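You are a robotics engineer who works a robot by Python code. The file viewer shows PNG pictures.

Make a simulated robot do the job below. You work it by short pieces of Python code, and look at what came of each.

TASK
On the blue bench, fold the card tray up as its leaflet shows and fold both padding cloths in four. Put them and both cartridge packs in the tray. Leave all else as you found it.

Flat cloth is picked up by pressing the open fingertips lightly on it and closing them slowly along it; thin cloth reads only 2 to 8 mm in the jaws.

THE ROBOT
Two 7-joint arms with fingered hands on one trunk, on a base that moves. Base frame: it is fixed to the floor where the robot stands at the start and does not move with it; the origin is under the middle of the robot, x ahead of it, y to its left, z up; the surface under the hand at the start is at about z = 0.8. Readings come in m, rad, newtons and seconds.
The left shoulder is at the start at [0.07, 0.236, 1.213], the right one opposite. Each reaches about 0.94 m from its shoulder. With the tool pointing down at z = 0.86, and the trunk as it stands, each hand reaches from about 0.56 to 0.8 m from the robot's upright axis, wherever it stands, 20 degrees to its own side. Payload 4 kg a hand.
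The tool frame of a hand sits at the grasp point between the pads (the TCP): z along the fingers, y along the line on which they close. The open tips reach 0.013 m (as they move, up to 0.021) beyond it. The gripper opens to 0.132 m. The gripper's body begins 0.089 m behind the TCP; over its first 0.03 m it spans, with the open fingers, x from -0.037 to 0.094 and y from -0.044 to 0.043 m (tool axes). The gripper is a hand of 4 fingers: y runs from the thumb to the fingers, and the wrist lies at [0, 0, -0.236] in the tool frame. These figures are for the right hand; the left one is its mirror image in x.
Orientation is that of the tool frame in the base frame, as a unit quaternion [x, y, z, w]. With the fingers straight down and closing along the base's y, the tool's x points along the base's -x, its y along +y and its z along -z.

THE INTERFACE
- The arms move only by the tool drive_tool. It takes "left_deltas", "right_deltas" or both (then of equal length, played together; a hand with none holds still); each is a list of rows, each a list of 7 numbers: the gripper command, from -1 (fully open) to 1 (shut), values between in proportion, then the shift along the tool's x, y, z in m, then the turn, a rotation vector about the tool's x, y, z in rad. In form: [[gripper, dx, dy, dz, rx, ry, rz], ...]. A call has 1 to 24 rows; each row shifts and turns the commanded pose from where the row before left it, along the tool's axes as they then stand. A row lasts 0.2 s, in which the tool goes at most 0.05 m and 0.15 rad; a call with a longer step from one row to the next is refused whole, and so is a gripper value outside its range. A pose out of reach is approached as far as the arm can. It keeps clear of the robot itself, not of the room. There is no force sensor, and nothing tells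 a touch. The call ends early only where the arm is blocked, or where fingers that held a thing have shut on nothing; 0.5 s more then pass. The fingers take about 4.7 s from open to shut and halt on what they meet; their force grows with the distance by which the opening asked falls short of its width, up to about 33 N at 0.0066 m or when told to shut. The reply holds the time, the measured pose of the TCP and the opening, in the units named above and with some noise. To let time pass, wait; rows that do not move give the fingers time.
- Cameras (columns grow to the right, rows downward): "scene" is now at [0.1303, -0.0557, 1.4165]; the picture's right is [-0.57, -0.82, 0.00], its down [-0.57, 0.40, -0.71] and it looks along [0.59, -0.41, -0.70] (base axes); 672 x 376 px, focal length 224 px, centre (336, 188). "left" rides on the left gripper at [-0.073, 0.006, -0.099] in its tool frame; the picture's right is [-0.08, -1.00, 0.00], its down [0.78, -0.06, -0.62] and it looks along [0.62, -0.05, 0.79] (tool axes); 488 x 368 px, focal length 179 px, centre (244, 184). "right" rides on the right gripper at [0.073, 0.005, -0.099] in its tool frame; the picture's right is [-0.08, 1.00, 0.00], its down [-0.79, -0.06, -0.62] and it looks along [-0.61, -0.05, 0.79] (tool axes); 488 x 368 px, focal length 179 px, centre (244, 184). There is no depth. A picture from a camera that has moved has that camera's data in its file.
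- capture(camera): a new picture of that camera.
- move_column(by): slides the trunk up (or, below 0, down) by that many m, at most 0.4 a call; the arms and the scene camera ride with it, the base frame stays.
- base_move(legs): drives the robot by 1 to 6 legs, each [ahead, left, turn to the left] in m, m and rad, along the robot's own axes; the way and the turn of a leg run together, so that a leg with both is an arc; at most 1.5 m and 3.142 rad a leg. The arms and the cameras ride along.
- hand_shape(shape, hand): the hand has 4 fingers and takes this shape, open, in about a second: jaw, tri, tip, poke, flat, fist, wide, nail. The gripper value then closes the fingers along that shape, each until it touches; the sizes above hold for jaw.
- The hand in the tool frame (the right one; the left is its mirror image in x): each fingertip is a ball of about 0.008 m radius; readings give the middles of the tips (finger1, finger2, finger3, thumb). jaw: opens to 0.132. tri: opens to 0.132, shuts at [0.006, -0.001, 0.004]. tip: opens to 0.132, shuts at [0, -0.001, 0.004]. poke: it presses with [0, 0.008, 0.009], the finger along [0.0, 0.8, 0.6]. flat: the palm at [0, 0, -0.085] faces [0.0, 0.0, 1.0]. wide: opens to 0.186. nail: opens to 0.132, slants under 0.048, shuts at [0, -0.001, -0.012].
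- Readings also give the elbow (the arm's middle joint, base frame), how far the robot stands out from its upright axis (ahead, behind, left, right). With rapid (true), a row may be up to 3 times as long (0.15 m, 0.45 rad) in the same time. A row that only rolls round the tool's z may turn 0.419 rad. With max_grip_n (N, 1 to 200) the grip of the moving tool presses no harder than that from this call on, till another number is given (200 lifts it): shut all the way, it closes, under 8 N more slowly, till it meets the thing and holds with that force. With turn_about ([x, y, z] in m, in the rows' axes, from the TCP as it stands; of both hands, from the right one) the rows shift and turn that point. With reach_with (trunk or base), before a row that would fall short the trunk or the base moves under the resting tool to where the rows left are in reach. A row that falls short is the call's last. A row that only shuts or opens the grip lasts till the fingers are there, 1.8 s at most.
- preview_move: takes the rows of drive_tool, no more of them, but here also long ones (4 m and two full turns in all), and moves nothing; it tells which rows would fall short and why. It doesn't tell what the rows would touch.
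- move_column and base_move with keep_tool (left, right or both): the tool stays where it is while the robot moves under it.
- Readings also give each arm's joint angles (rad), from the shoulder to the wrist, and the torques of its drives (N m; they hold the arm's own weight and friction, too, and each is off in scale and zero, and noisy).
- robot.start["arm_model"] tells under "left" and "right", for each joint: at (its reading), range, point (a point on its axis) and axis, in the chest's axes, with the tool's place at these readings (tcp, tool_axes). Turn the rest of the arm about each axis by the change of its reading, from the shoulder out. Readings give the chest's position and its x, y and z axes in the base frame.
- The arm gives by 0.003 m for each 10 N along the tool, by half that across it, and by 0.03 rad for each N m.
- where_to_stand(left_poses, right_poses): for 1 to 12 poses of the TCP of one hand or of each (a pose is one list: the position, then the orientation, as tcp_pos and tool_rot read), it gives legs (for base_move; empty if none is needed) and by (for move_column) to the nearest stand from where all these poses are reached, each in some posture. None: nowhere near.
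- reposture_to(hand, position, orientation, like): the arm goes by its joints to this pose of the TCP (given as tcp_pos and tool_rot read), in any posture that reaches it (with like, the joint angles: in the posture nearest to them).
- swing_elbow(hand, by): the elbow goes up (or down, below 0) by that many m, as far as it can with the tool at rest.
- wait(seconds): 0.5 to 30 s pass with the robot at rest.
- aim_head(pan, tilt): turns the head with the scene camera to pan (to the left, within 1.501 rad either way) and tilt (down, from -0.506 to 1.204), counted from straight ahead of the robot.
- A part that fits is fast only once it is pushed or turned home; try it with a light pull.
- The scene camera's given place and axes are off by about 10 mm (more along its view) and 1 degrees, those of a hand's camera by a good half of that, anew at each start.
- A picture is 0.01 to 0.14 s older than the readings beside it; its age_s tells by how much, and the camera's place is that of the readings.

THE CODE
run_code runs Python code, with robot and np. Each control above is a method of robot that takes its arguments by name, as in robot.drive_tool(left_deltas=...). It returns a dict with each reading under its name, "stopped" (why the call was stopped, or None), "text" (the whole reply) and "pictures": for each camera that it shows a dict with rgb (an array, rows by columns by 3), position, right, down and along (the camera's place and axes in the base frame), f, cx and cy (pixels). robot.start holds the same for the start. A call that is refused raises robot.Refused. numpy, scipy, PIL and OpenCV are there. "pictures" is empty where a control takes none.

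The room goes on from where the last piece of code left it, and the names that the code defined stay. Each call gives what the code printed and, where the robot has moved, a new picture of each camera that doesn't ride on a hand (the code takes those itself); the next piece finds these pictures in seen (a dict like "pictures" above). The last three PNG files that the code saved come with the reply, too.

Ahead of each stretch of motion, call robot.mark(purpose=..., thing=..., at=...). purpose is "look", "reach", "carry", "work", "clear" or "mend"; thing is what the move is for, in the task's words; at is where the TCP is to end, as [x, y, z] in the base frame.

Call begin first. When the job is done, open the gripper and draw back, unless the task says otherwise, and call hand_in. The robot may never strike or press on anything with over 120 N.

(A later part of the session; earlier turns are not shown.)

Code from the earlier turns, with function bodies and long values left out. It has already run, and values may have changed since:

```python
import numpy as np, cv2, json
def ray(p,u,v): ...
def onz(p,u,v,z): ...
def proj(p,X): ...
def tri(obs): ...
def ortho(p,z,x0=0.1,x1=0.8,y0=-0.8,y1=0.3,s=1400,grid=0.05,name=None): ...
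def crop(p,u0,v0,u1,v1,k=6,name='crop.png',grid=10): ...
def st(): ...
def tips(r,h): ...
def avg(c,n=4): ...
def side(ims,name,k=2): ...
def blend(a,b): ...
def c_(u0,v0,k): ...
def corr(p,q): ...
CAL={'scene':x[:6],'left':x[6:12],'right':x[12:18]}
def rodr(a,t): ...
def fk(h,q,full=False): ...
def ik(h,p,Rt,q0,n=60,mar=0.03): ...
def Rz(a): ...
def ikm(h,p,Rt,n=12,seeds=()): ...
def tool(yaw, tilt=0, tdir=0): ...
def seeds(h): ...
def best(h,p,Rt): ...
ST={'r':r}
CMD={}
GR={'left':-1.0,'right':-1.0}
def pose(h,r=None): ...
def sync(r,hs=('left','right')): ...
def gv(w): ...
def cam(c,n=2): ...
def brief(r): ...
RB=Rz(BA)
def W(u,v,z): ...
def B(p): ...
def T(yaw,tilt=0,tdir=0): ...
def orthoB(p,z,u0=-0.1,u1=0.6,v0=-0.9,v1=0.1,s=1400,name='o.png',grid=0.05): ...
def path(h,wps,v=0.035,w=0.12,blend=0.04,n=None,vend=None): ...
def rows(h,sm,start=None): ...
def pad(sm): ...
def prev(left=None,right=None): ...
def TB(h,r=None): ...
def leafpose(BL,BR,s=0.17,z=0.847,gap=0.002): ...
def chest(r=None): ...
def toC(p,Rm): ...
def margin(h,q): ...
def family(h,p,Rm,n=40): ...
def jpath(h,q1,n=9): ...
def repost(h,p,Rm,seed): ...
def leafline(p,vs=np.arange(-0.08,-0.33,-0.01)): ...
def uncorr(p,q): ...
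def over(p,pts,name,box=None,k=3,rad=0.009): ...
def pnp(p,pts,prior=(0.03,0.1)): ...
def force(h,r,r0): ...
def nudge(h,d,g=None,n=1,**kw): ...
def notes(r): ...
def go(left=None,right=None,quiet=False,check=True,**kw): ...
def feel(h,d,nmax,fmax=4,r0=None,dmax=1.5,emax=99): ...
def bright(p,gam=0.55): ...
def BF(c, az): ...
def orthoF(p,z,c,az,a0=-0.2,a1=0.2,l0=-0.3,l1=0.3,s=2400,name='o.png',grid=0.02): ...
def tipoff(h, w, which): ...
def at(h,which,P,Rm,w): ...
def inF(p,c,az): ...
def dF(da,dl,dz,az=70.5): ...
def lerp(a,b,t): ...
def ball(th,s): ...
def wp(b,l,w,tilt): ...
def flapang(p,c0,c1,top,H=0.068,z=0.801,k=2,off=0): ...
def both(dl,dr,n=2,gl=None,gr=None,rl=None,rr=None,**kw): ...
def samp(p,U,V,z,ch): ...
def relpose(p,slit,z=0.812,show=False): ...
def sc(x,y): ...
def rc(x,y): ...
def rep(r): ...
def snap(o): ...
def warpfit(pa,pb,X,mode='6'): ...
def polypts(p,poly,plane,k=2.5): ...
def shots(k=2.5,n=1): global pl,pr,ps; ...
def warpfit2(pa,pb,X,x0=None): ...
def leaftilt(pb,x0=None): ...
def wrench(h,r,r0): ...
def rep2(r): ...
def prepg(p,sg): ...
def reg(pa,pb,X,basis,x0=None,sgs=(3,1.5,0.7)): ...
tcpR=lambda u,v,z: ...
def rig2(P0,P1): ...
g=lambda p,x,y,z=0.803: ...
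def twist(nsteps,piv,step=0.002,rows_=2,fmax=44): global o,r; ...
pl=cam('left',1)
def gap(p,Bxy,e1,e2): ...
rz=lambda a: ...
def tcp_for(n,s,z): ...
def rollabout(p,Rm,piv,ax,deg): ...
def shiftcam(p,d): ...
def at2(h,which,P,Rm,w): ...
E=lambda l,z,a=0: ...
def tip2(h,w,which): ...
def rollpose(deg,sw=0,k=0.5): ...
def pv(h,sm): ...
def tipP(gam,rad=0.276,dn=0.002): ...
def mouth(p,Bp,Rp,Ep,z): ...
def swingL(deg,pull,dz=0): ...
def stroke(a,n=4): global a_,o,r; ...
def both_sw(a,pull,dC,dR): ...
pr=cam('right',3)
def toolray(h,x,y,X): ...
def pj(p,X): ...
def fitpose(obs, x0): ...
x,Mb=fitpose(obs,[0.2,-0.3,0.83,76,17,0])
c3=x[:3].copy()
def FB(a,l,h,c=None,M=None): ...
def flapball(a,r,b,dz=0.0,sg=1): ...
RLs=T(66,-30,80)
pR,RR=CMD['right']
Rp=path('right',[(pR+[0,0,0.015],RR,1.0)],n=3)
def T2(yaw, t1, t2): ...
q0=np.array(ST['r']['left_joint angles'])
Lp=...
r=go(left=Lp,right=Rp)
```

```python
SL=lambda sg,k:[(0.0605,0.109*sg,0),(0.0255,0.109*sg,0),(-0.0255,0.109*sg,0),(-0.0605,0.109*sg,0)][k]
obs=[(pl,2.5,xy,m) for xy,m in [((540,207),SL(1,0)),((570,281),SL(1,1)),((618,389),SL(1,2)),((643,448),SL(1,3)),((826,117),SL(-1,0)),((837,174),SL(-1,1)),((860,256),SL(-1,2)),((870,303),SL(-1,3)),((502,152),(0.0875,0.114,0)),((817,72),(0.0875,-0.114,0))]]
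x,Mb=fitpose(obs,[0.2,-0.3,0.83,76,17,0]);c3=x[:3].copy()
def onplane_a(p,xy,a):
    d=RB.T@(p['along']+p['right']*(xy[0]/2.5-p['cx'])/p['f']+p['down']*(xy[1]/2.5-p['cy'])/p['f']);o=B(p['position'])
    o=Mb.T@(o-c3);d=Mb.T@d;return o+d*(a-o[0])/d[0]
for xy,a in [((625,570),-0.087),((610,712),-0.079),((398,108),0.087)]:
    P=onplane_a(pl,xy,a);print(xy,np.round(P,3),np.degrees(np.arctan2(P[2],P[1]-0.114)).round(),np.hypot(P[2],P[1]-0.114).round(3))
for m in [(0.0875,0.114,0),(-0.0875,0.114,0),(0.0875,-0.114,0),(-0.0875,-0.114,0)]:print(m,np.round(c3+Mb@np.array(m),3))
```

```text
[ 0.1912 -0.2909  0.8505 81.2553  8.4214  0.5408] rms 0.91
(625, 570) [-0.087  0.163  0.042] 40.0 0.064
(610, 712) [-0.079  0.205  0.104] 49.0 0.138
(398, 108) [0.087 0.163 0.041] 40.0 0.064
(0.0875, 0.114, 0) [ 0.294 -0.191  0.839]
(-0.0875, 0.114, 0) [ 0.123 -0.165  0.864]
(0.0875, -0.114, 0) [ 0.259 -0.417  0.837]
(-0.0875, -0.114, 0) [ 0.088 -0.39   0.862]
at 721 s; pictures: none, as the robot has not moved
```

```python
pR,RR=CMD['right']
Lp=path('left',[at('left','f2',flapball(-0.005,0.10,62,-0.015),T2(64,-30,26),0.09),at('left','f2',flapball(0.0,0.075,85,-0.03),T2(66,-26,25),0.095),at('left','f2',flapball(0.005,0.058,108,-0.033),T2(68,-22,23),0.10),at('left','f2',flapball(0.01,0.054,130,-0.033),T2(68,-18,21),0.105)],v=0.014,w=0.06,blend=0.012)
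Rp=path('right',[(pR+[0,0,-0.036],RR,1.0)],n=7)
r=go(left=Lp,right=Rp);rep(r);shots()
```

```text
t 727.4 stopped None
left [ 0.3843 -0.0729  0.8874] err mm [ 2.6  5.  -0. ] rot [0.019 0.01  0.003] w 0.1071 q [ 0.1   0.47 -0.67  1.83 -0.95 -0.86  2.94] tau [2.59, -0.49, -1.49, 8.31, -0.41, 1.16, 0.09]
right [ 0.2578 -0.1501  0.8624] err mm [-1.3 -2.2 -2.6] rot [-0.01 -0.01 -0.  ] w 0.0026 q [ 0.75  0.71 -1.81  2.02 -0.56 -0.86  2.58] tau [12.56, -1.12, 8.27, 9.15, 1.97, 0.89, -0.11]
l at [ 0.1973 -0.2518  0.8874] err [ 1.8  5.4 -0. ] F [4.7 8.4 4.4] tip 59.1 | r at [ 0.085  -0.3485  0.8624] err [-1.  -2.4 -2.6] F [ 1.8 -2.7 -8.2] tip 28.1 |  None
at 727 s; pictures: scene, r.png, l.png
```

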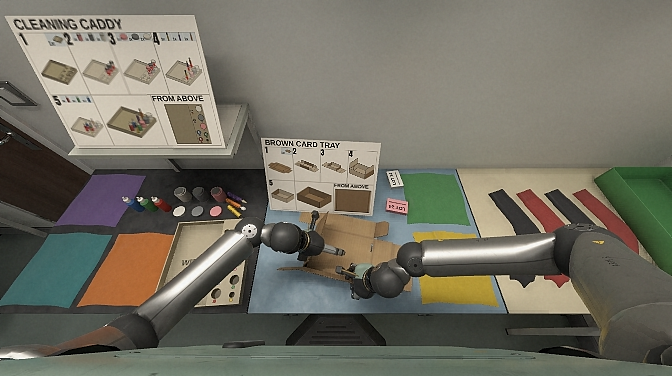

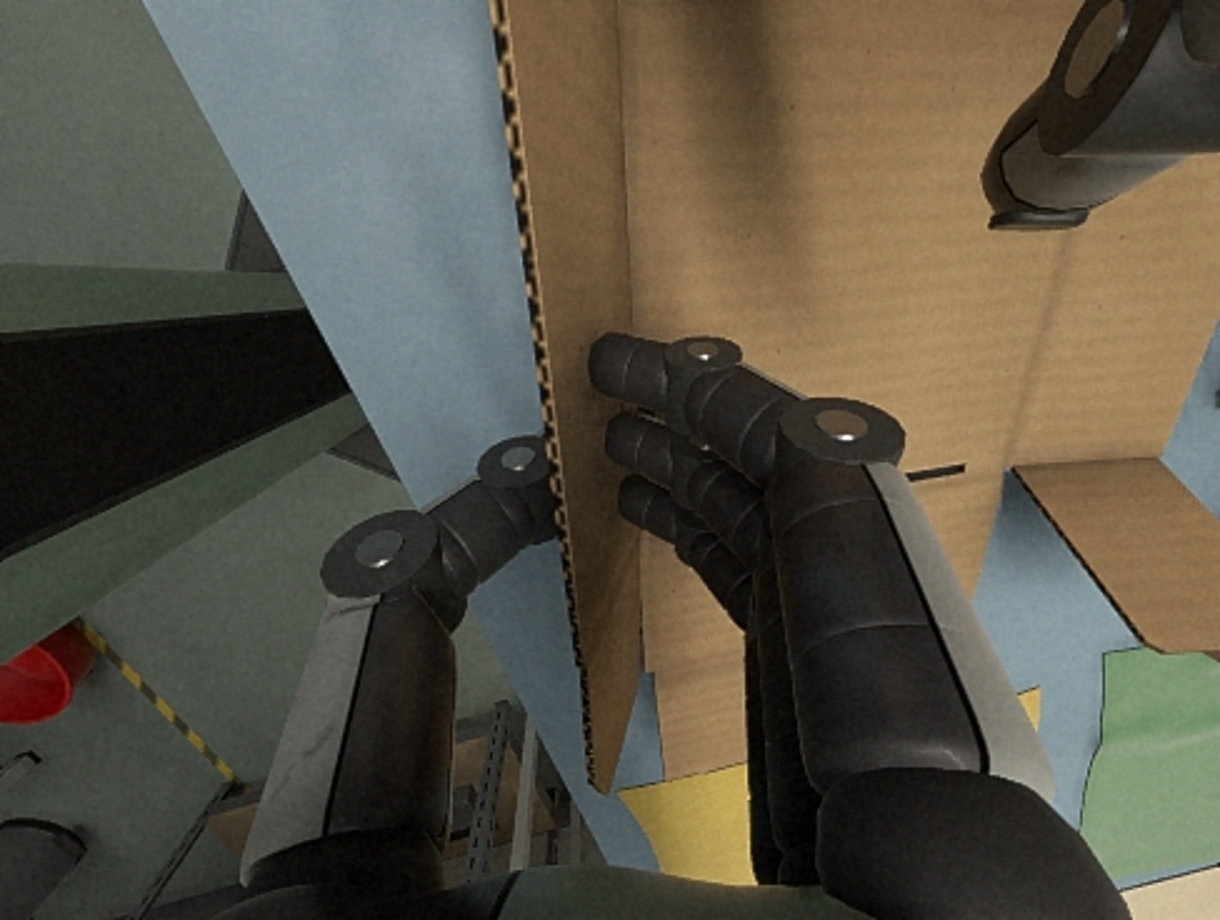

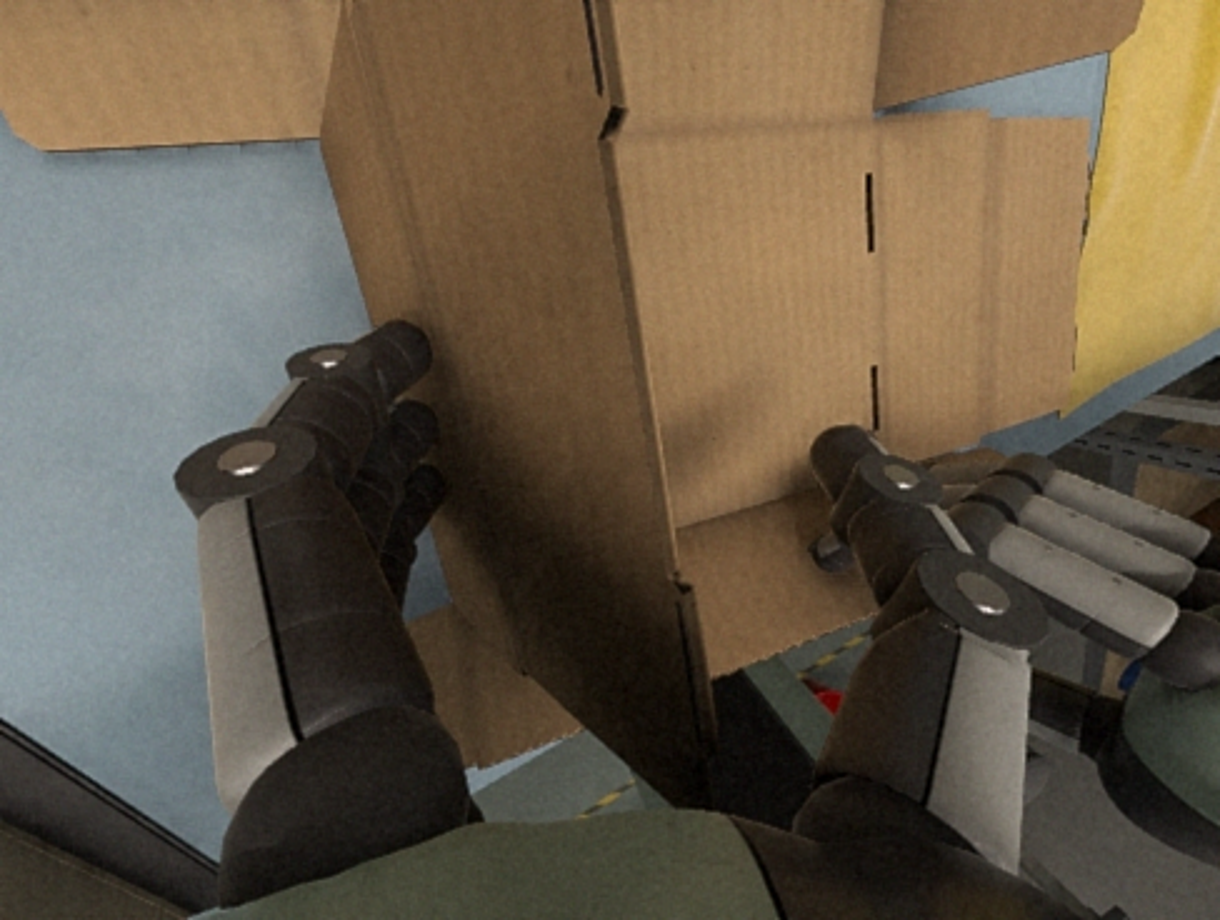

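```python
obs=[(pl,2.5,xy,m) for xy,m in [((869,173),SL(-1,0)),((871,251),SL(-1,1)),((874,366),SL(-1,2)),((876,430),SL(-1,3)),((321,140),(0.0875,0.117,0)),((875,115),(0.0875,-0.114,0)),((1089,120),(0.079,-0.26,0)),((1062,416),(-0.079,-0.26,0)),((452,603),(-0.0875,0.117,0))]]
x,Mb=fitpose(obs,[0.2,-0.3,0.83,76,7,0]);c3=x[:3].copy()
for xy,a in [((522,672),-0.087),((680,585),-0.027),((601,140),0.027)]:
    P=onplane_a(pl,xy,a);print(xy,np.round(P,3),np.degrees(np.arctan2(P[2],P[1]-0.114)).round(),np.hypot(P[2],P[1]-0.114).round(3))
for m in [(0.0875,0.114,0),(-0.0875,0.114,0),(0.0875,-0.114,0),(-0.0875,-0.114,0)]:print(m,np.round(c3+Mb@np.array(m),3))
p,Rm=pose('left')
for t in ST['r']['left_fingertips']:print(np.round(Mb.T@(B(p+Rm@np.array(t))-c3),4))
ps=corr(seen['scene'],CAL['scene'])
orthoB(ps,0.803,-0.05,0.55,-0.65,0.2,1300,'o.png',0.05)
```

```text
[ 0.2012 -0.3041  0.8132 76.3782  6.9411  0.9648] rms 1.35
(522, 672) [-0.087  0.094  0.06 ] 109.0 0.063
(680, 585) [-0.027  0.067  0.136] 109.0 0.143
(601, 140) [0.027 0.069 0.135] 108.0 0.143
(0.0875, 0.114, 0) [ 0.313 -0.214  0.805]
(-0.0875, 0.114, 0) [ 0.144 -0.173  0.826]
(0.0875, -0.114, 0) [ 0.259 -0.435  0.801]
(-0.0875, -0.114, 0) [ 0.09  -0.395  0.822]
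[0.0116 0.1049 0.0591]
[-0.0093  0.1077  0.0486]
[-0.0292  0.1116  0.0383]
[-0.037  -0.009   0.0853]
at 727 s; pictures: o.png
```

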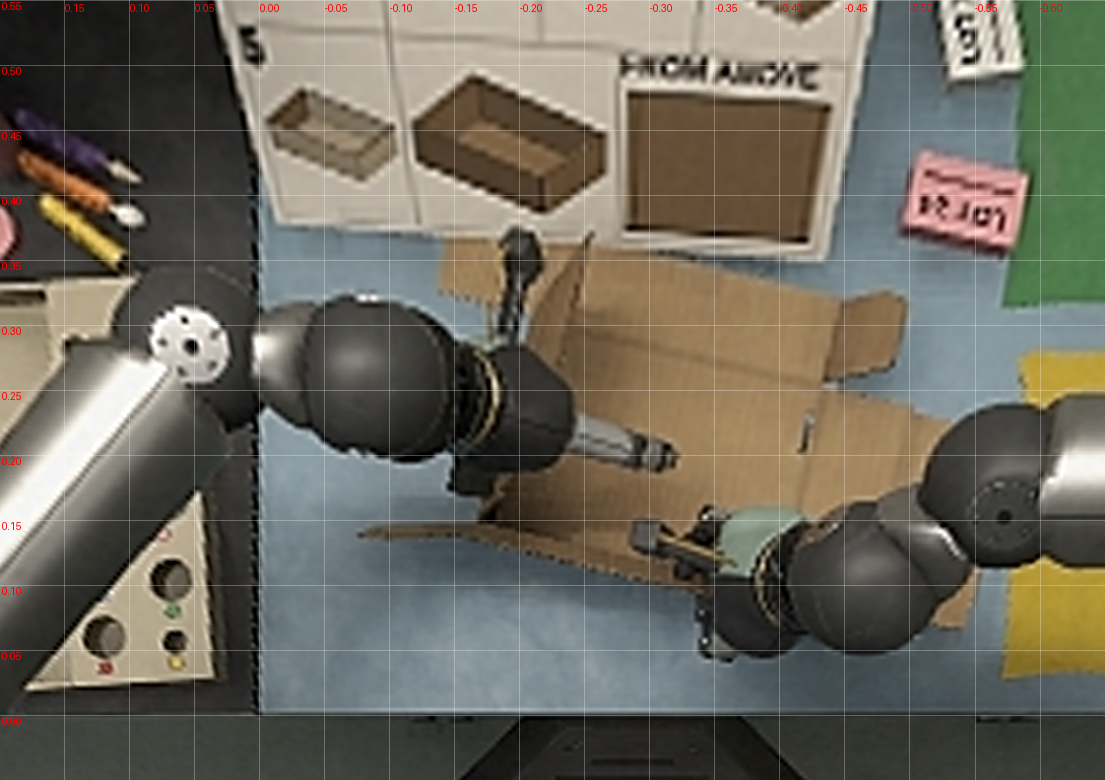

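```python
az=77.;cB=np.array([0.2012+0.028,-0.302]);F=BF(cB,az)
pR,RR=CMD['right']
Lp=path('left',[(F(-0.012,0.100,0.895),T2(74,-10,25),0.0),(F(0.0,0.116,0.902),T2(75,-3,28),0.8),(F(0.0,0.116,0.902),T2(75,-3,28),1.0)],v=0.014,w=0.06,blend=0.005)
Rp=path('right',[(pR+RB@np.array([0.026,0,-0.02]),RR,1.0)],n=12)
robot.mark(purpose='mend',thing='card tray blank: hold it by the left flap',at=list(map(float,Lp[-1][0])))
r=go(left=Lp,right=Rp);rep(r);shots()
```

```text
t 732.6 stopped None
left [ 0.4523 -0.0169  0.8985] err mm [ 0.6  3.4 -3.5] rot [0.007 0.02  0.001] w 0.0125 q [-0.02  0.47 -0.6   1.91 -0.46 -1.1   2.52] tau [3.44, 2.75, 0.13, 9.73, -0.22, 0.32, -0.2]
right [ 0.285  -0.1512  0.8437] err mm [ 0.2  0.9 -1.3] rot [-0.002 -0.014 -0.002] w 0.0029 q [ 0.76  0.68 -1.79  1.92 -0.54 -0.78  2.54] tau [12.6, 1.44, 6.28, 6.78, 0.94, 0.28, -0.08]
l at [ 0.2553 -0.1855  0.8985] err [-0.   3.4 -3.5] F [11.1  0.4 -8.4] tip 4.8 | r at [ 0.112  -0.3452  0.8437] err [ 0.1  0.9 -1.3] F [ 2.2  1.4 -5. ] tip 27.0 |  None
at 733 s; pictures: scene, r.png, l.png
```

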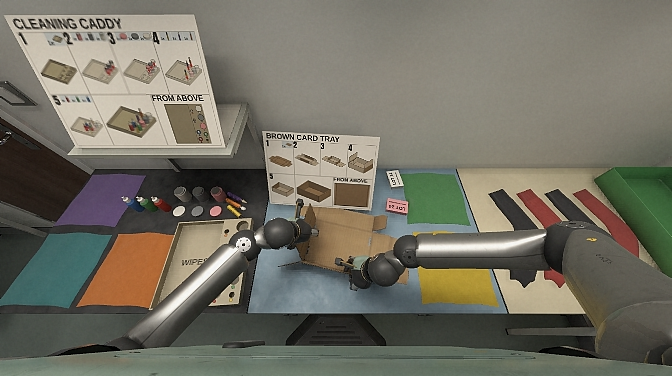

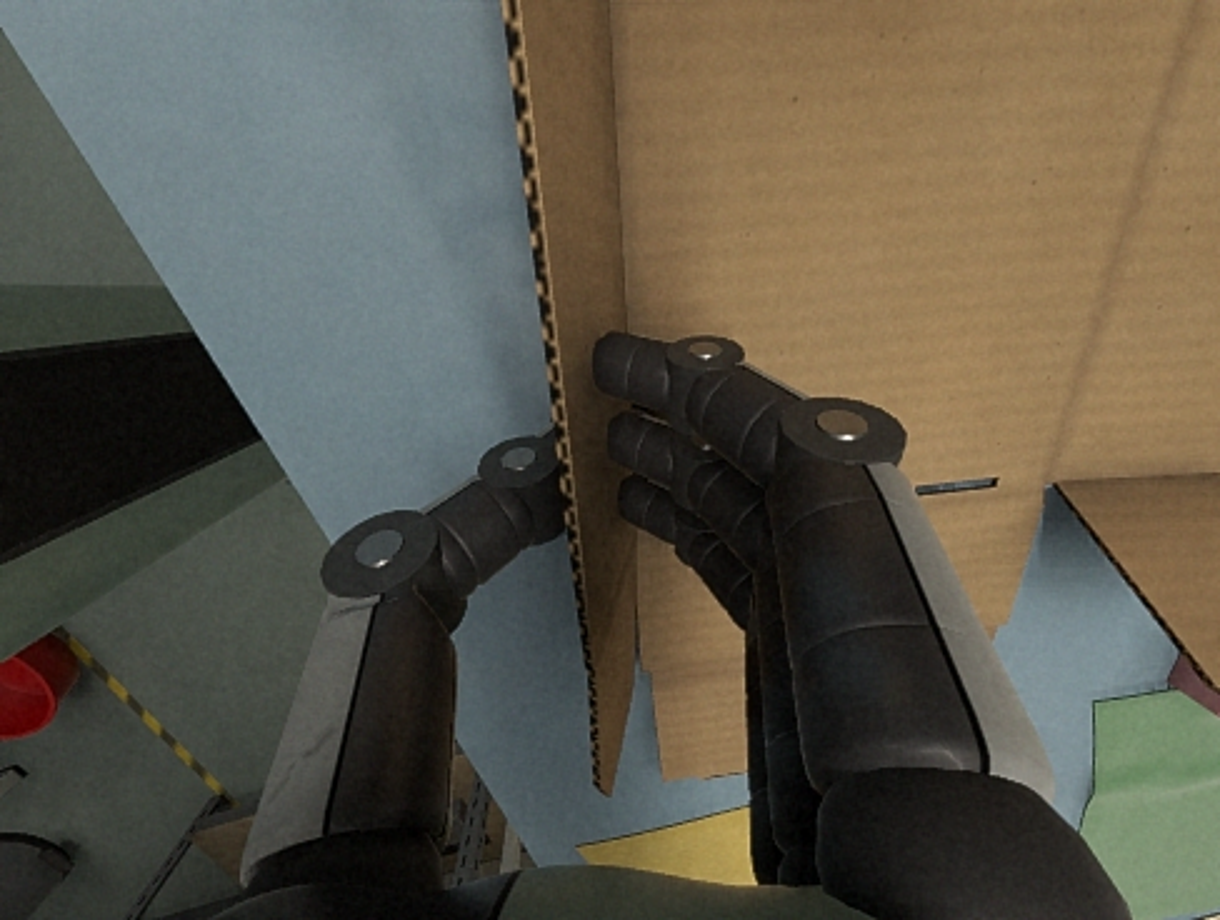

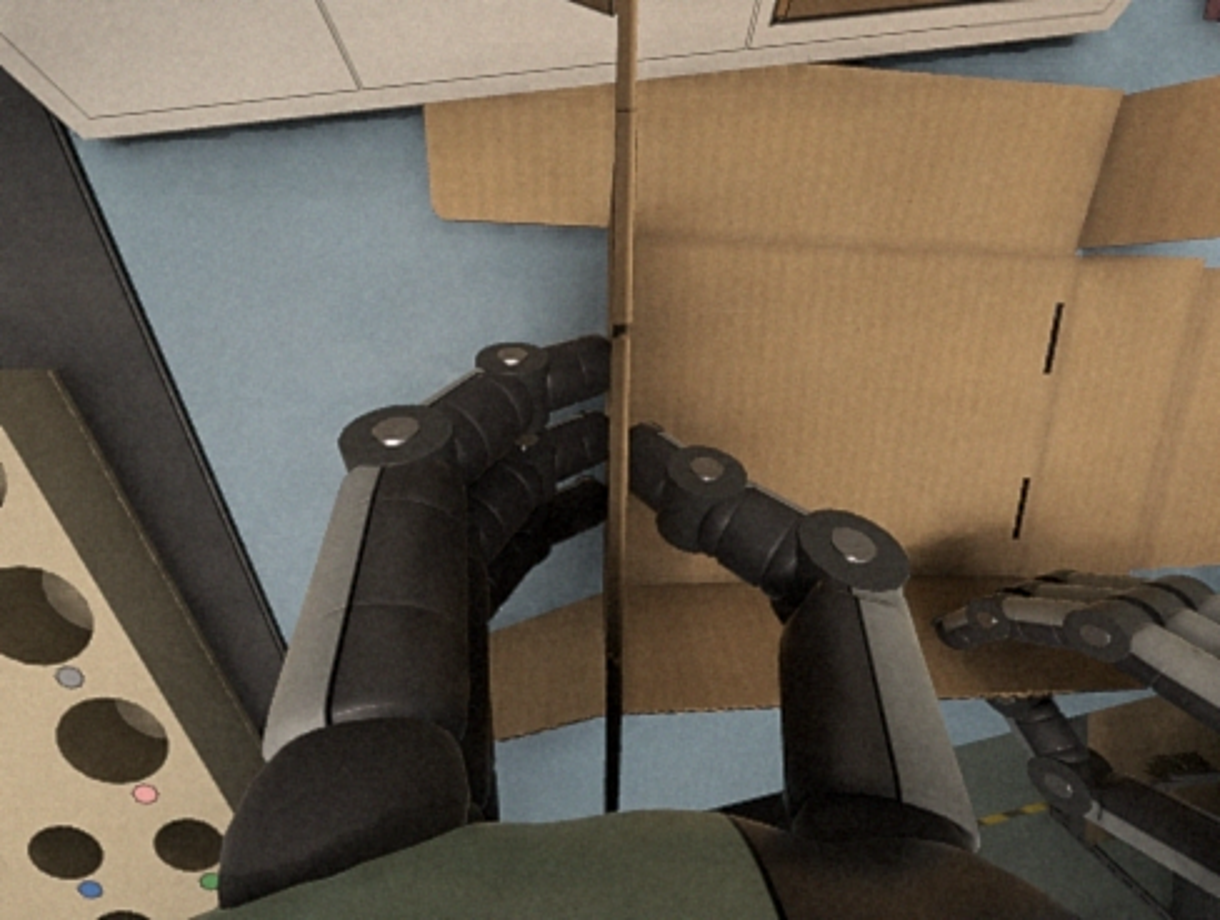

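```python
for xy in [(80,138),(1100,30),(1078,33),(835,63),(425,104),(1122,93),(1078,252),(637,243)]:print(xy,np.round(g(pl,*xy,0.812),3))
ps=corr(seen['scene'],CAL['scene'])
orthoB(ps,0.806,0.0,0.62,-0.65,0.1,1300,'o.png',0.05)
pR,RR=CMD['right']
Rp=path('right',[(pR+[0,0,0.004],RR,gv(0.016)),(pR+RB@np.array([0.005,-0.02,0.06]),RR,gv(0.03)),(W(0.20,-0.41,0.93),T(20,28,45),gv(0.04))],v=0.035,w=0.12)
robot.mark(purpose='mend',thing='leaflet: steady it while the blank is swung',at=list(map(float,Rp[-1][0])))
r=go(right=Rp)
r=robot.hand_shape(shape='flat',hand='right');ST['r']=r;GR['right']=-1
print(r['right_fingertips']);shots()
```

```text
(80, 138) [ 0.409 -0.007  0.812]
(1100, 30) [ 0.372 -0.423  0.812]
(1078, 33) [ 0.373 -0.413  0.812]
(835, 63) [ 0.381 -0.308  0.812]
(425, 104) [ 0.396 -0.14   0.812]
(1122, 93) [ 0.347 -0.434  0.812]
(1078, 252) [ 0.285 -0.414  0.812]
(637, 243) [ 0.329 -0.213  0.812]
t 736.4 stopped None
left [ 0.4513 -0.0174  0.8969] err mm [-0.4  2.9 -5.1] rot [0.006 0.026 0.   ] w 0.0091 q [-0.02  0.46 -0.59  1.9  -0.47 -1.1   2.52] tau [6.23, 3.1, 1.57, 11.5, 0.63, 0.48, -0.17]
right [ 0.3612 -0.2276  0.9304] err mm [-0.1  1.8  0.4] rot [-0.001 -0.008 -0.002] w 0.0406 q [ 0.94  0.95 -1.81  2.1  -0.39 -0.7   1.81] tau [11.35, 4.09, 6.17, 5.08, 0.63, -0.01, -0.02]
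[[0.0229, 0.0125, 0.0154], [-0.0007, 0.0313, 0.0162], [-0.0237, 0.0125, 0.0157], [0.0005, 0.0195, 0.0019]]
at 737 s; pictures: scene, o.png, r.png, l.png
```

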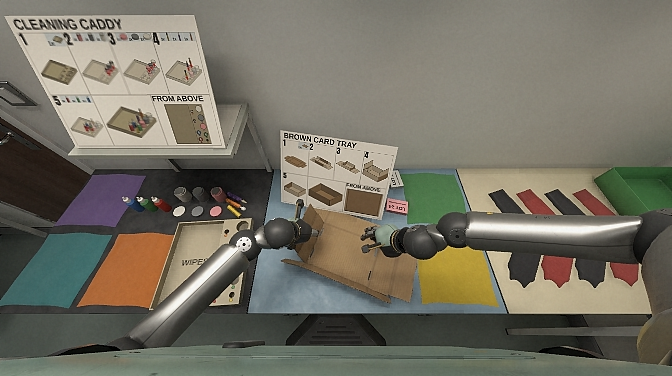

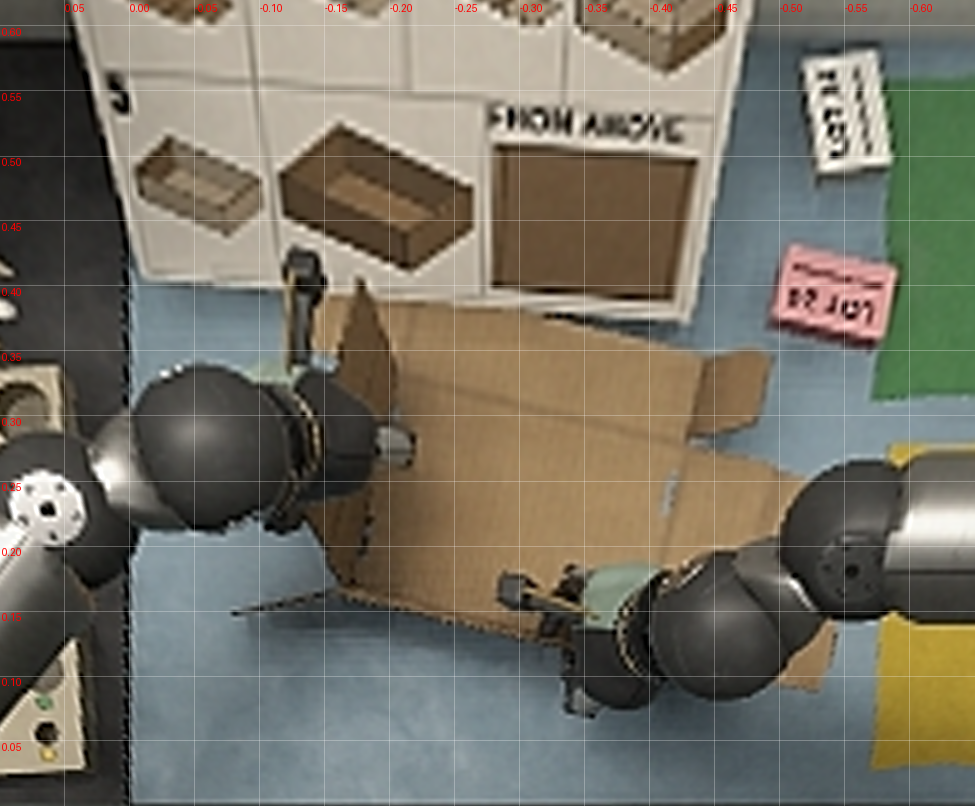

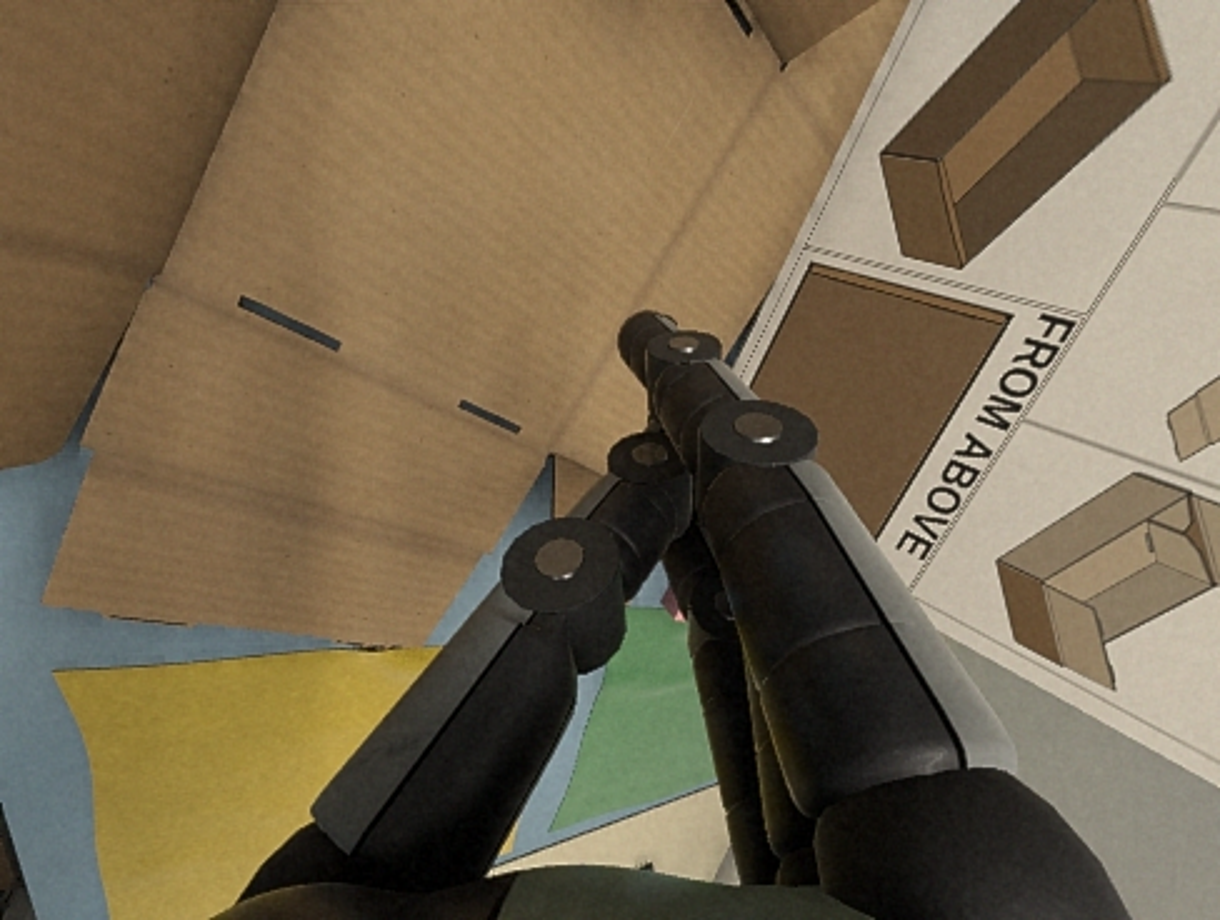

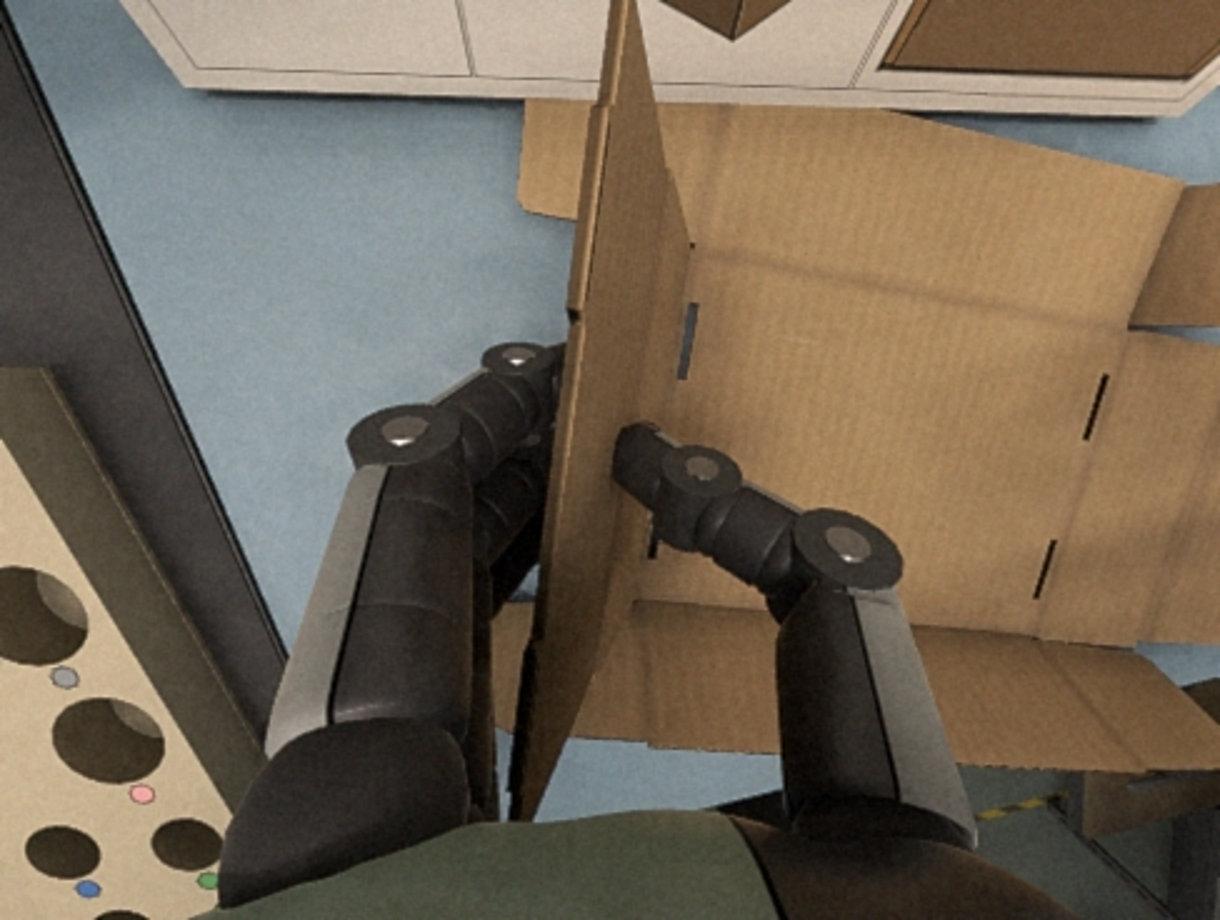

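```python
A0=g(pl,186,88,0.812);A1=g(pl,1180,117,0.812);print(A0,A1)
for xy in [(525,100),(728,105),(885,112),(1185,184),(1128,327),(692,246)]:print(xy,np.round(g(pl,*xy,0.812),3))
azL=np.degrees(np.arctan2(*(A0-A1)[1::-1]));print('leaflet az',azL)
obs=[(pl,2.5,xy,m) for xy,m in [((694,303),SL(1,0)),((682,379),SL(1,1)),((1106,374),SL(-1,0)),((1086,439),SL(-1,1)),((1054,540),SL(-1,2)),((1036,599),SL(-1,3)),((1128,327),(0.0875,-0.114,0)),((692,246),(0.0875,0.114,0))]]
x,Mb=fitpose(obs,[0.2,-0.3,0.81,70,0,0]);c3=x[:3].copy()
print('right cam: mouth',[np.round(g(pr,*xy,0.806),3) for xy in [(913,0),(770,300),(728,365)]],'slots',[np.round(g(pr,*xy,0.803),3) for xy in [(240,301),(340,346),(460,404),(520,429)]])
print([np.round(c3+Mb@np.array(SL(-1,k)),3) for k in (3,2,1,0)])
```

```text
[ 0.4152 -0.0545  0.812 ] [ 0.3301 -0.4589  0.812 ]
(525, 100) [ 0.388 -0.18   0.812]
(728, 105) [ 0.371 -0.261  0.812]
(885, 112) [ 0.356 -0.327  0.812]
(1185, 184) [ 0.302 -0.463  0.812]
(1128, 327) [ 0.244 -0.438  0.812]
(692, 246) [ 0.321 -0.237  0.812]
leaflet az 78.11682662047771
[ 0.2023 -0.317   0.8023 68.7238  3.288  -0.9933] rms 0.9
right cam: mouth [array([ 0.394, -0.191,  0.806]), array([ 0.355, -0.351,  0.806]), array([ 0.337, -0.394,  0.806])] slots [array([ 0.093, -0.397,  0.803]), array([ 0.126, -0.41 ,  0.803]), array([ 0.178, -0.432,  0.803]), array([ 0.211, -0.444,  0.803])]
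[array([ 0.106, -0.397,  0.808]), array([ 0.139, -0.409,  0.806]), array([ 0.186, -0.428,  0.803]), array([ 0.219, -0.44 ,  0.801])]
at 737 s; pictures: none, as the robot has not moved
```

```python
f3=np.array([-0.0237,0.0125,0.0157]);RS=T(45,30,45)
atf=lambda P,Rm=RS:(np.array(P)-Rm@f3,Rm,-1.0)
Rp=path('right',[atf(W(0.335,-0.378,0.885)),atf(W(0.355,-0.376,0.856)),atf(W(0.355,-0.376,0.848))],v=0.03,w=0.1,blend=0.01)
r=go(right=Rp);r00=r
r=feel('right',(0,0,-0.004),6,fmax=7,r0=r00,dmax=2.5,emax=3.5)
rep(r);shots()
```

```text
t 743.6 stopped None
left [ 0.4516 -0.0175  0.8969] err mm [-0.1  2.8 -5.1] rot [0.006 0.024 0.   ] w 0.0091 q [-0.02  0.46 -0.59  1.9  -0.47 -1.1   2.52] tau [6.19, 4.5, 1.85, 11.14, 0.65, 0.3, -0.24]
right [ 0.4912 -0.21    0.8584] err mm [0.4 2.7 3.1] rot [ 0.002 -0.013  0.004] w 0.0 q [ 1.    0.63 -1.87  1.57 -0.32 -0.42  1.38] tau [15.74, 3.36, 6.63, 2.18, 0.79, -0.17, -0.06]
[ 0.325  -0.3724  0.8513] err [0.2 3.3 4.1] F [-2.3 -0.4  3.8] tips [[0.0, 0.0, 0.0], [0.0, 0.0, 0.0], [-0.6, 0.7, -0.8], [0.5, 2.1, -0.1]] None
l at [ 0.2549 -0.1863  0.8964] err [-0.4  2.7 -5.6] F [ 10.2  -2.6 -13.7] tip 5.2 | r at [ 0.3252 -0.3691  0.8554] err [0.2 3.3 4.1] F [-2.3 -0.4  3.8] tip 2.1 |  None
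at 744 s; pictures: scene, r.png, l.png
```

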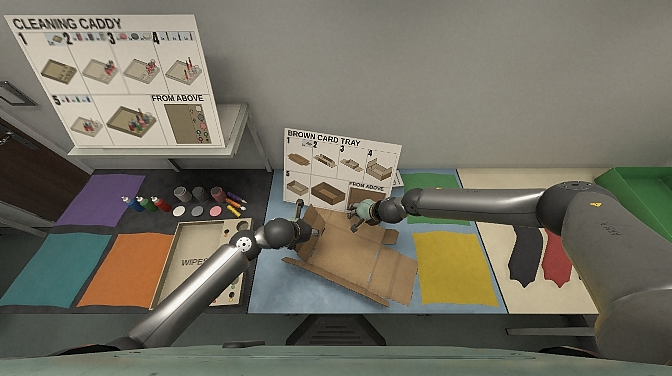

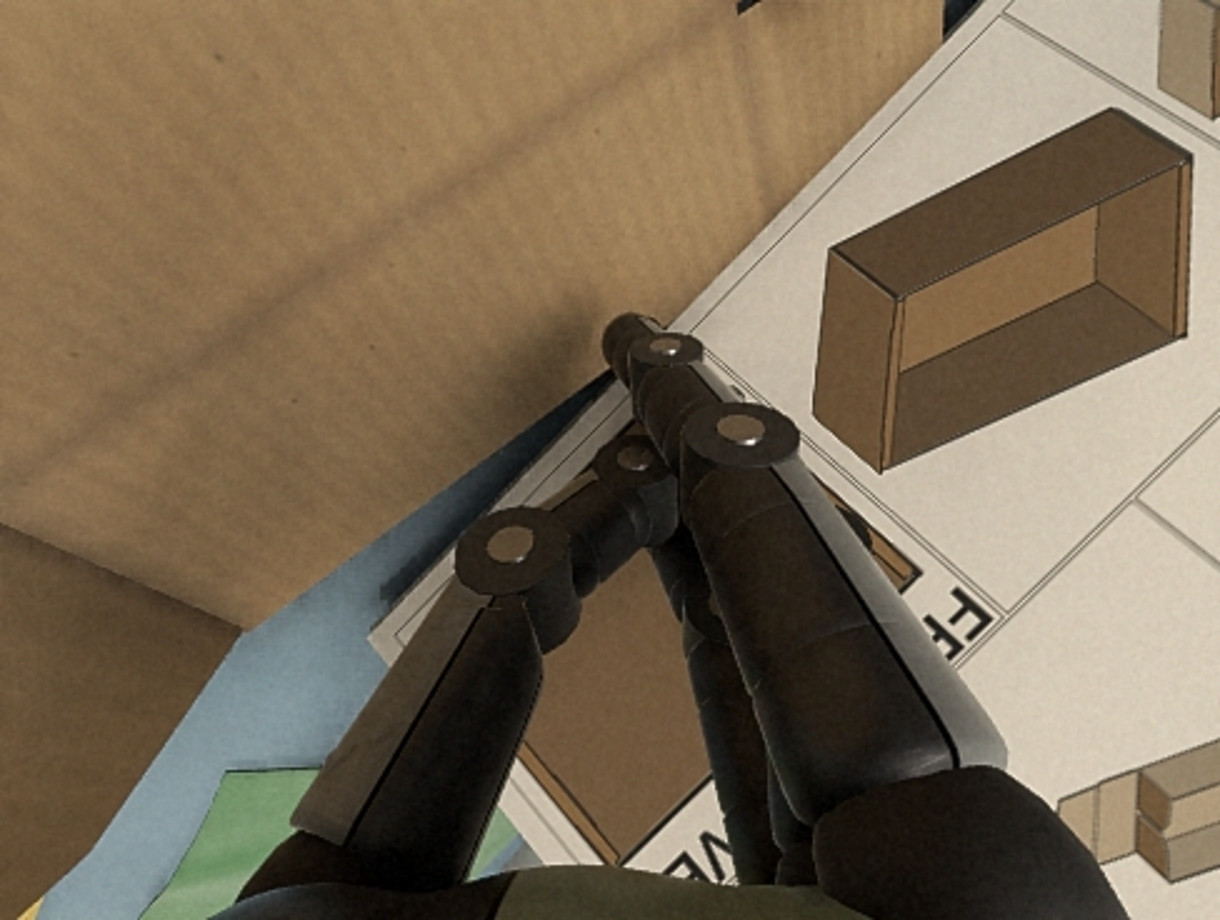

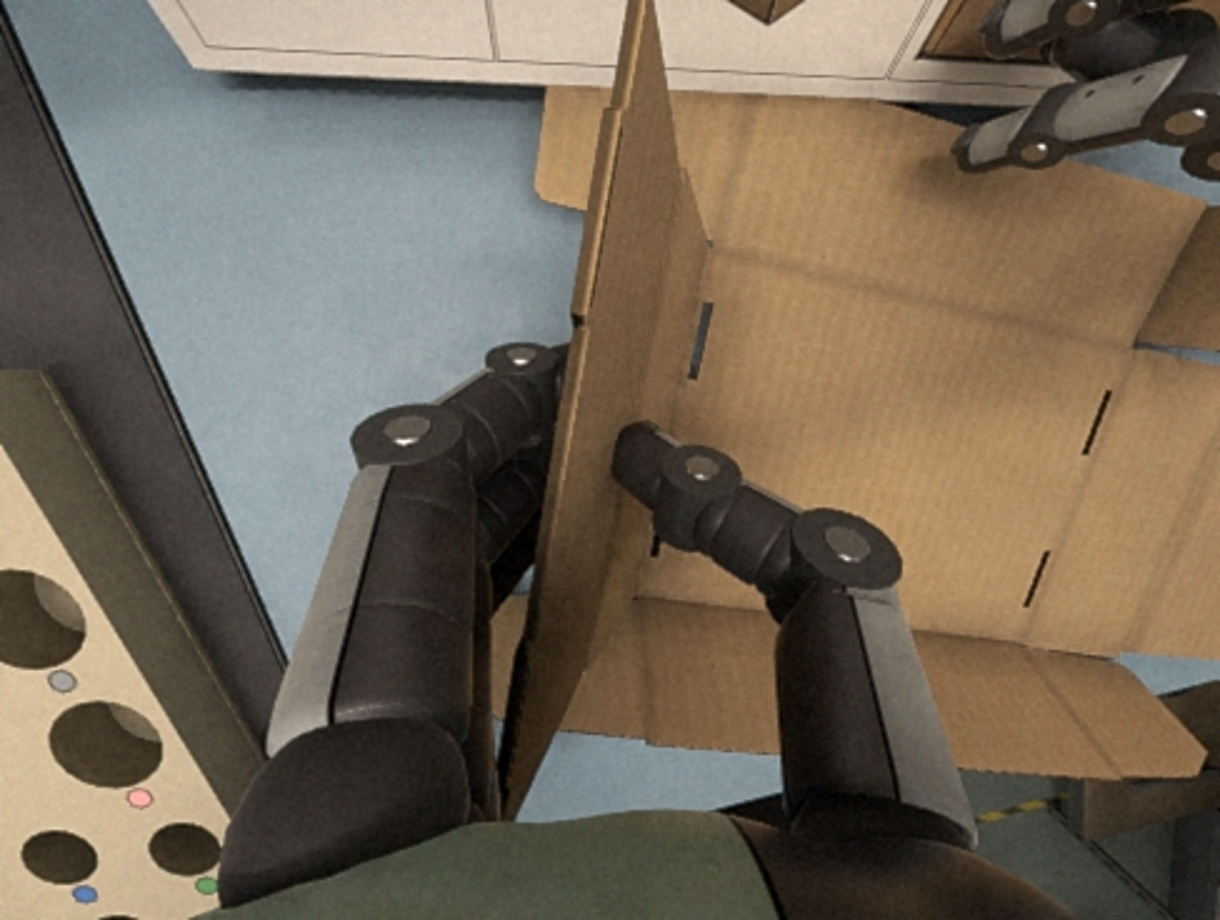

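```python
obs=[(pl,2.5,xy,m) for xy,m in [((709,303),SL(1,0)),((692,379),SL(1,1)),((1110,391),SL(-1,0)),((1085,454),SL(-1,1)),((1047,551),SL(-1,2)),((1027,606),SL(-1,3)),((1135,347),(0.0875,-0.114,0)),((710,244),(0.0875,0.114,0))]]
x,Mb=fitpose(obs,[0.2,-0.3,0.81,70,0,0]);c3=x[:3].copy()
def onplane(p,xy,k,val,sc=2.5):
    d=RB.T@(p['along']+p['right']*(xy[0]/sc-p['cx'])/p['f']+p['down']*(xy[1]/sc-p['cy'])/p['f']);o=B(p['position'])
    o=Mb.T@(o-c3);d=Mb.T@d;return o+d*(val-o[k])/d[k]
for xy,l in [((648,745),0.114),((1120,778),-0.114),((638,597),0.114),((1040,648),-0.114)]:print(xy,np.round(onplane(pl,xy,1,l),3))
print(g(pl,197,68,0.812),g(pl,1050,108,0.812))
ps=corr(seen['scene'],CAL['scene'])
orthoB(ps,0.806,-0.02,0.62,-0.65,0.1,1300,'o.png',0.05)
```

```text
[ 0.1987 -0.32    0.8004 66.4336  1.2539 -0.3457] rms 0.86
(648, 745) [-0.109  0.114  0.079]
(1120, 778) [-0.115 -0.114  0.058]
(638, 597) [-0.086  0.114  0.012]
(1040, 648) [-0.08  -0.114  0.01 ]
[ 0.4215 -0.0616  0.812 ] [ 0.3457 -0.3999  0.812 ]
at 744 s; pictures: o.png
```

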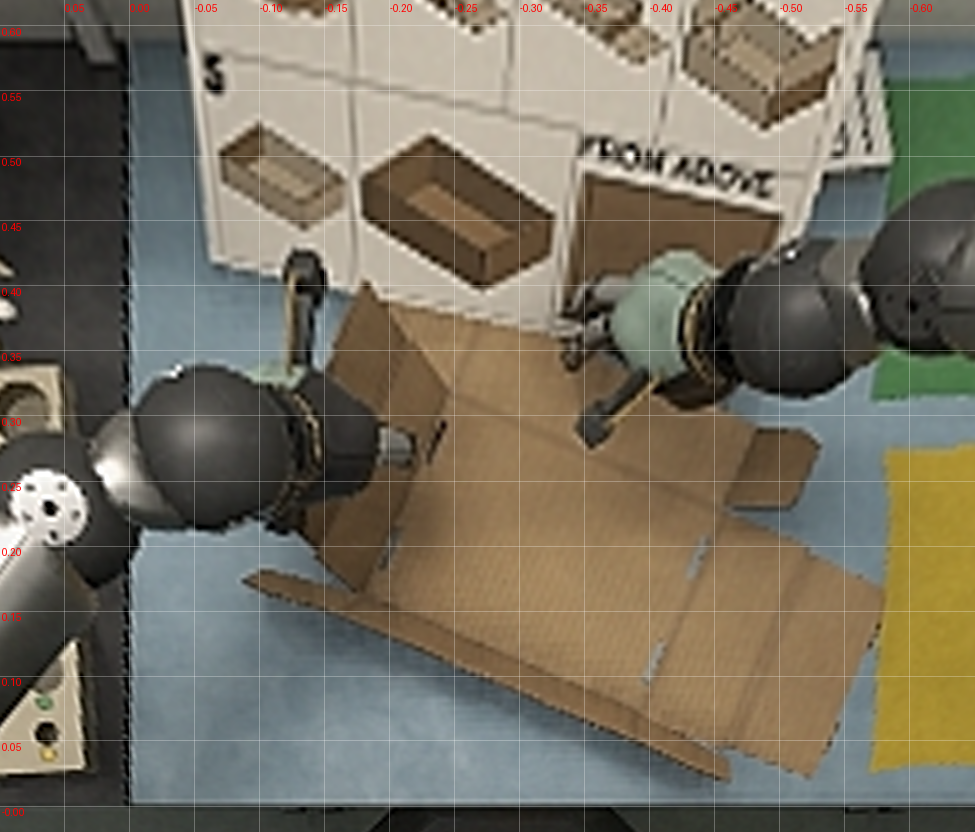

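```python
az=66.4;cB=c3[:2].copy();F=BF(cB,az)
p,Rm=CMD['left']
RLw=T(az-90,15,az+180)
Lp=path('left',[(p+[0,0,0.006],Rm,gv(0.022)),(p+RB@np.array([-0.02,0.012,0.075]),T2(66,-4,26),gv(0.04)),(F(-0.085,0.02,0.955),T(15,16,-85),gv(0.045)),(F(-0.110,-0.045,0.895),RLw,gv(0.045)),(F(-0.097,-0.045,0.83),RLw,gv(0.03)),(F(-0.094,-0.045,0.83),RLw,1.0)],v=0.035,w=0.13,blend=0.015)
robot.mark(purpose='mend',thing='card tray blank: take its near wall to swing it',at=list(map(float,Lp[-1][0])))
r=go(left=Lp);rl0=r;rep(r);shots()
```

```text
Traceback (most recent call last):
  File "code185", line 7, in <module>
    r=go(left=Lp);rl0=r;rep(r);shots()
  File "code30", line 9, in go
    raise RuntimeError('preview: '+pv['text'])
RuntimeError: preview: left hand would fall short: row 7, 8, 9, 10, 11 (row 7: joint 5, 7 at its end (1 is at the shoulder); short by 0.006 m and 0.035 rad; another posture of the arm reaches the last pose; with reach_with the robot looks for a place from which the rows are in reach)
left fingertips at the last pose, as now bent (base frame): [[0.266, -0.149, 0.829], [0.278, -0.13, 0.823], [0.292, -0.112, 0.819], [0.268, -0.121, 0.831]]
at 744 s; pictures: scene
```

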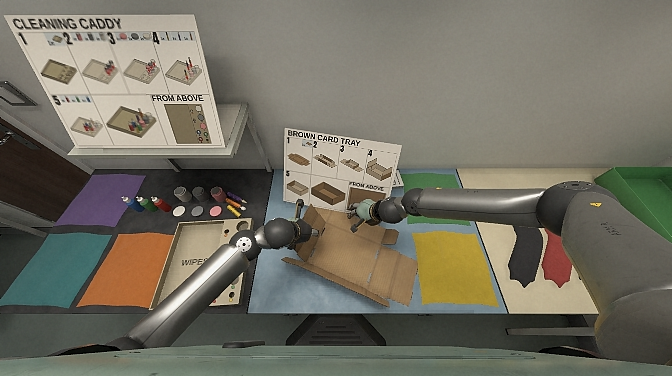

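```python
def qcheck(h,sm,q=None,show=True):
    q=np.array(ST['r'][h+'_joint angles']) if q is None else q;es=[];mm=[]
    for s in sm:
        q,e=ik(h,*toC(s[0],s[1]),q);es.append(e);mm.append(margin(h,q))
    if show:print('maxerr %.4f at %d, min margin %.2f, qend'%(max(es),int(np.argmax(es)),min(mm)),np.round(q,2))
    return max(es),q
for mid in [T(15,30,-60),T(10,35,-70),T(0,30,-80),T(20,35,-45)]:
  for top in [T2(62,-6,32)]:
    Lp=path('left',[(p+[0,0,0.006],Rm,gv(0.022)),(p+RB@np.array([-0.005,0.012,0.072]),top,gv(0.04)),(F(-0.07,0.02,0.935),mid,gv(0.045)),(F(-0.110,-0.045,0.892),T(az-90,20,az+190),gv(0.045)),(F(-0.097,-0.045,0.83),RLw,gv(0.03)),(F(-0.094,-0.045,0.83),RLw,1.0)],v=0.035,w=0.13,blend=0.015)
    e,q=qcheck('left',Lp)
    if e<0.002:break
  if e<0.002:break
print(pv('left',Lp))
```

```text
maxerr 0.0002 at 28, min margin 0.05, qend [ 0.26  0.23 -0.94  1.54 -1.26 -0.97  1.77]
every row is in reach
at 746 s; pictures: scene
```

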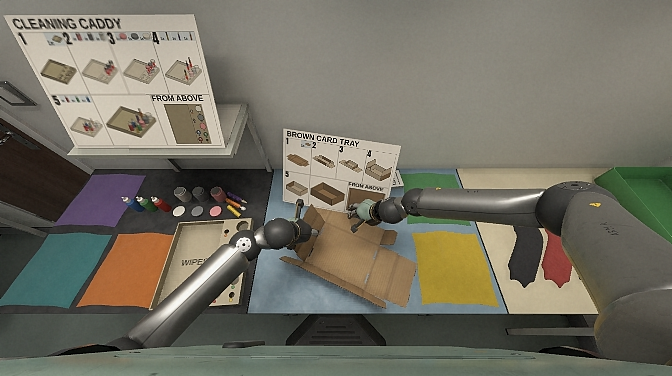

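```python
r=go(left=Lp,check=False);rl0=r;rep(r);shots()
ps=corr(cam('scene',1),CAL['scene']) if False else cam('scene',1)
orthoB(ps,0.806,-0.05,0.62,-0.65,0.1,1300,'o.png',0.05)
```

```text
t 758.2 stopped None
left [ 0.2701 -0.1233  0.8293] err mm [-1.2  3.8 -0.7] rot [-0.     0.019  0.002] w 0.0078 q [ 0.41  0.3  -1.17  1.57 -1.2  -0.81  1.93] tau [6.07, 0.05, 1.02, 8.0, -0.35, -0.03, -0.09]
right [ 0.4916 -0.2105  0.8533] err mm [0.8 2.2 2. ] rot [ 0.003 -0.011  0.002] w 0.0 q [ 1.    0.63 -1.87  1.56 -0.31 -0.41  1.37] tau [15.98, 2.09, 6.68, 2.7, 0.79, 0.08, -0.08]
l at [ 0.0928 -0.3201  0.8293] err [-1.8  3.5 -0.7] F [0. 0. 0.] tip 0.0 | r at [ 0.3255 -0.3702  0.8533] err [0.5 2.3 2. ] F [ 0.2 -1.3  0. ] tip 2.1 |  None
at 760 s; pictures: scene, r.png, l.png, o.png
```

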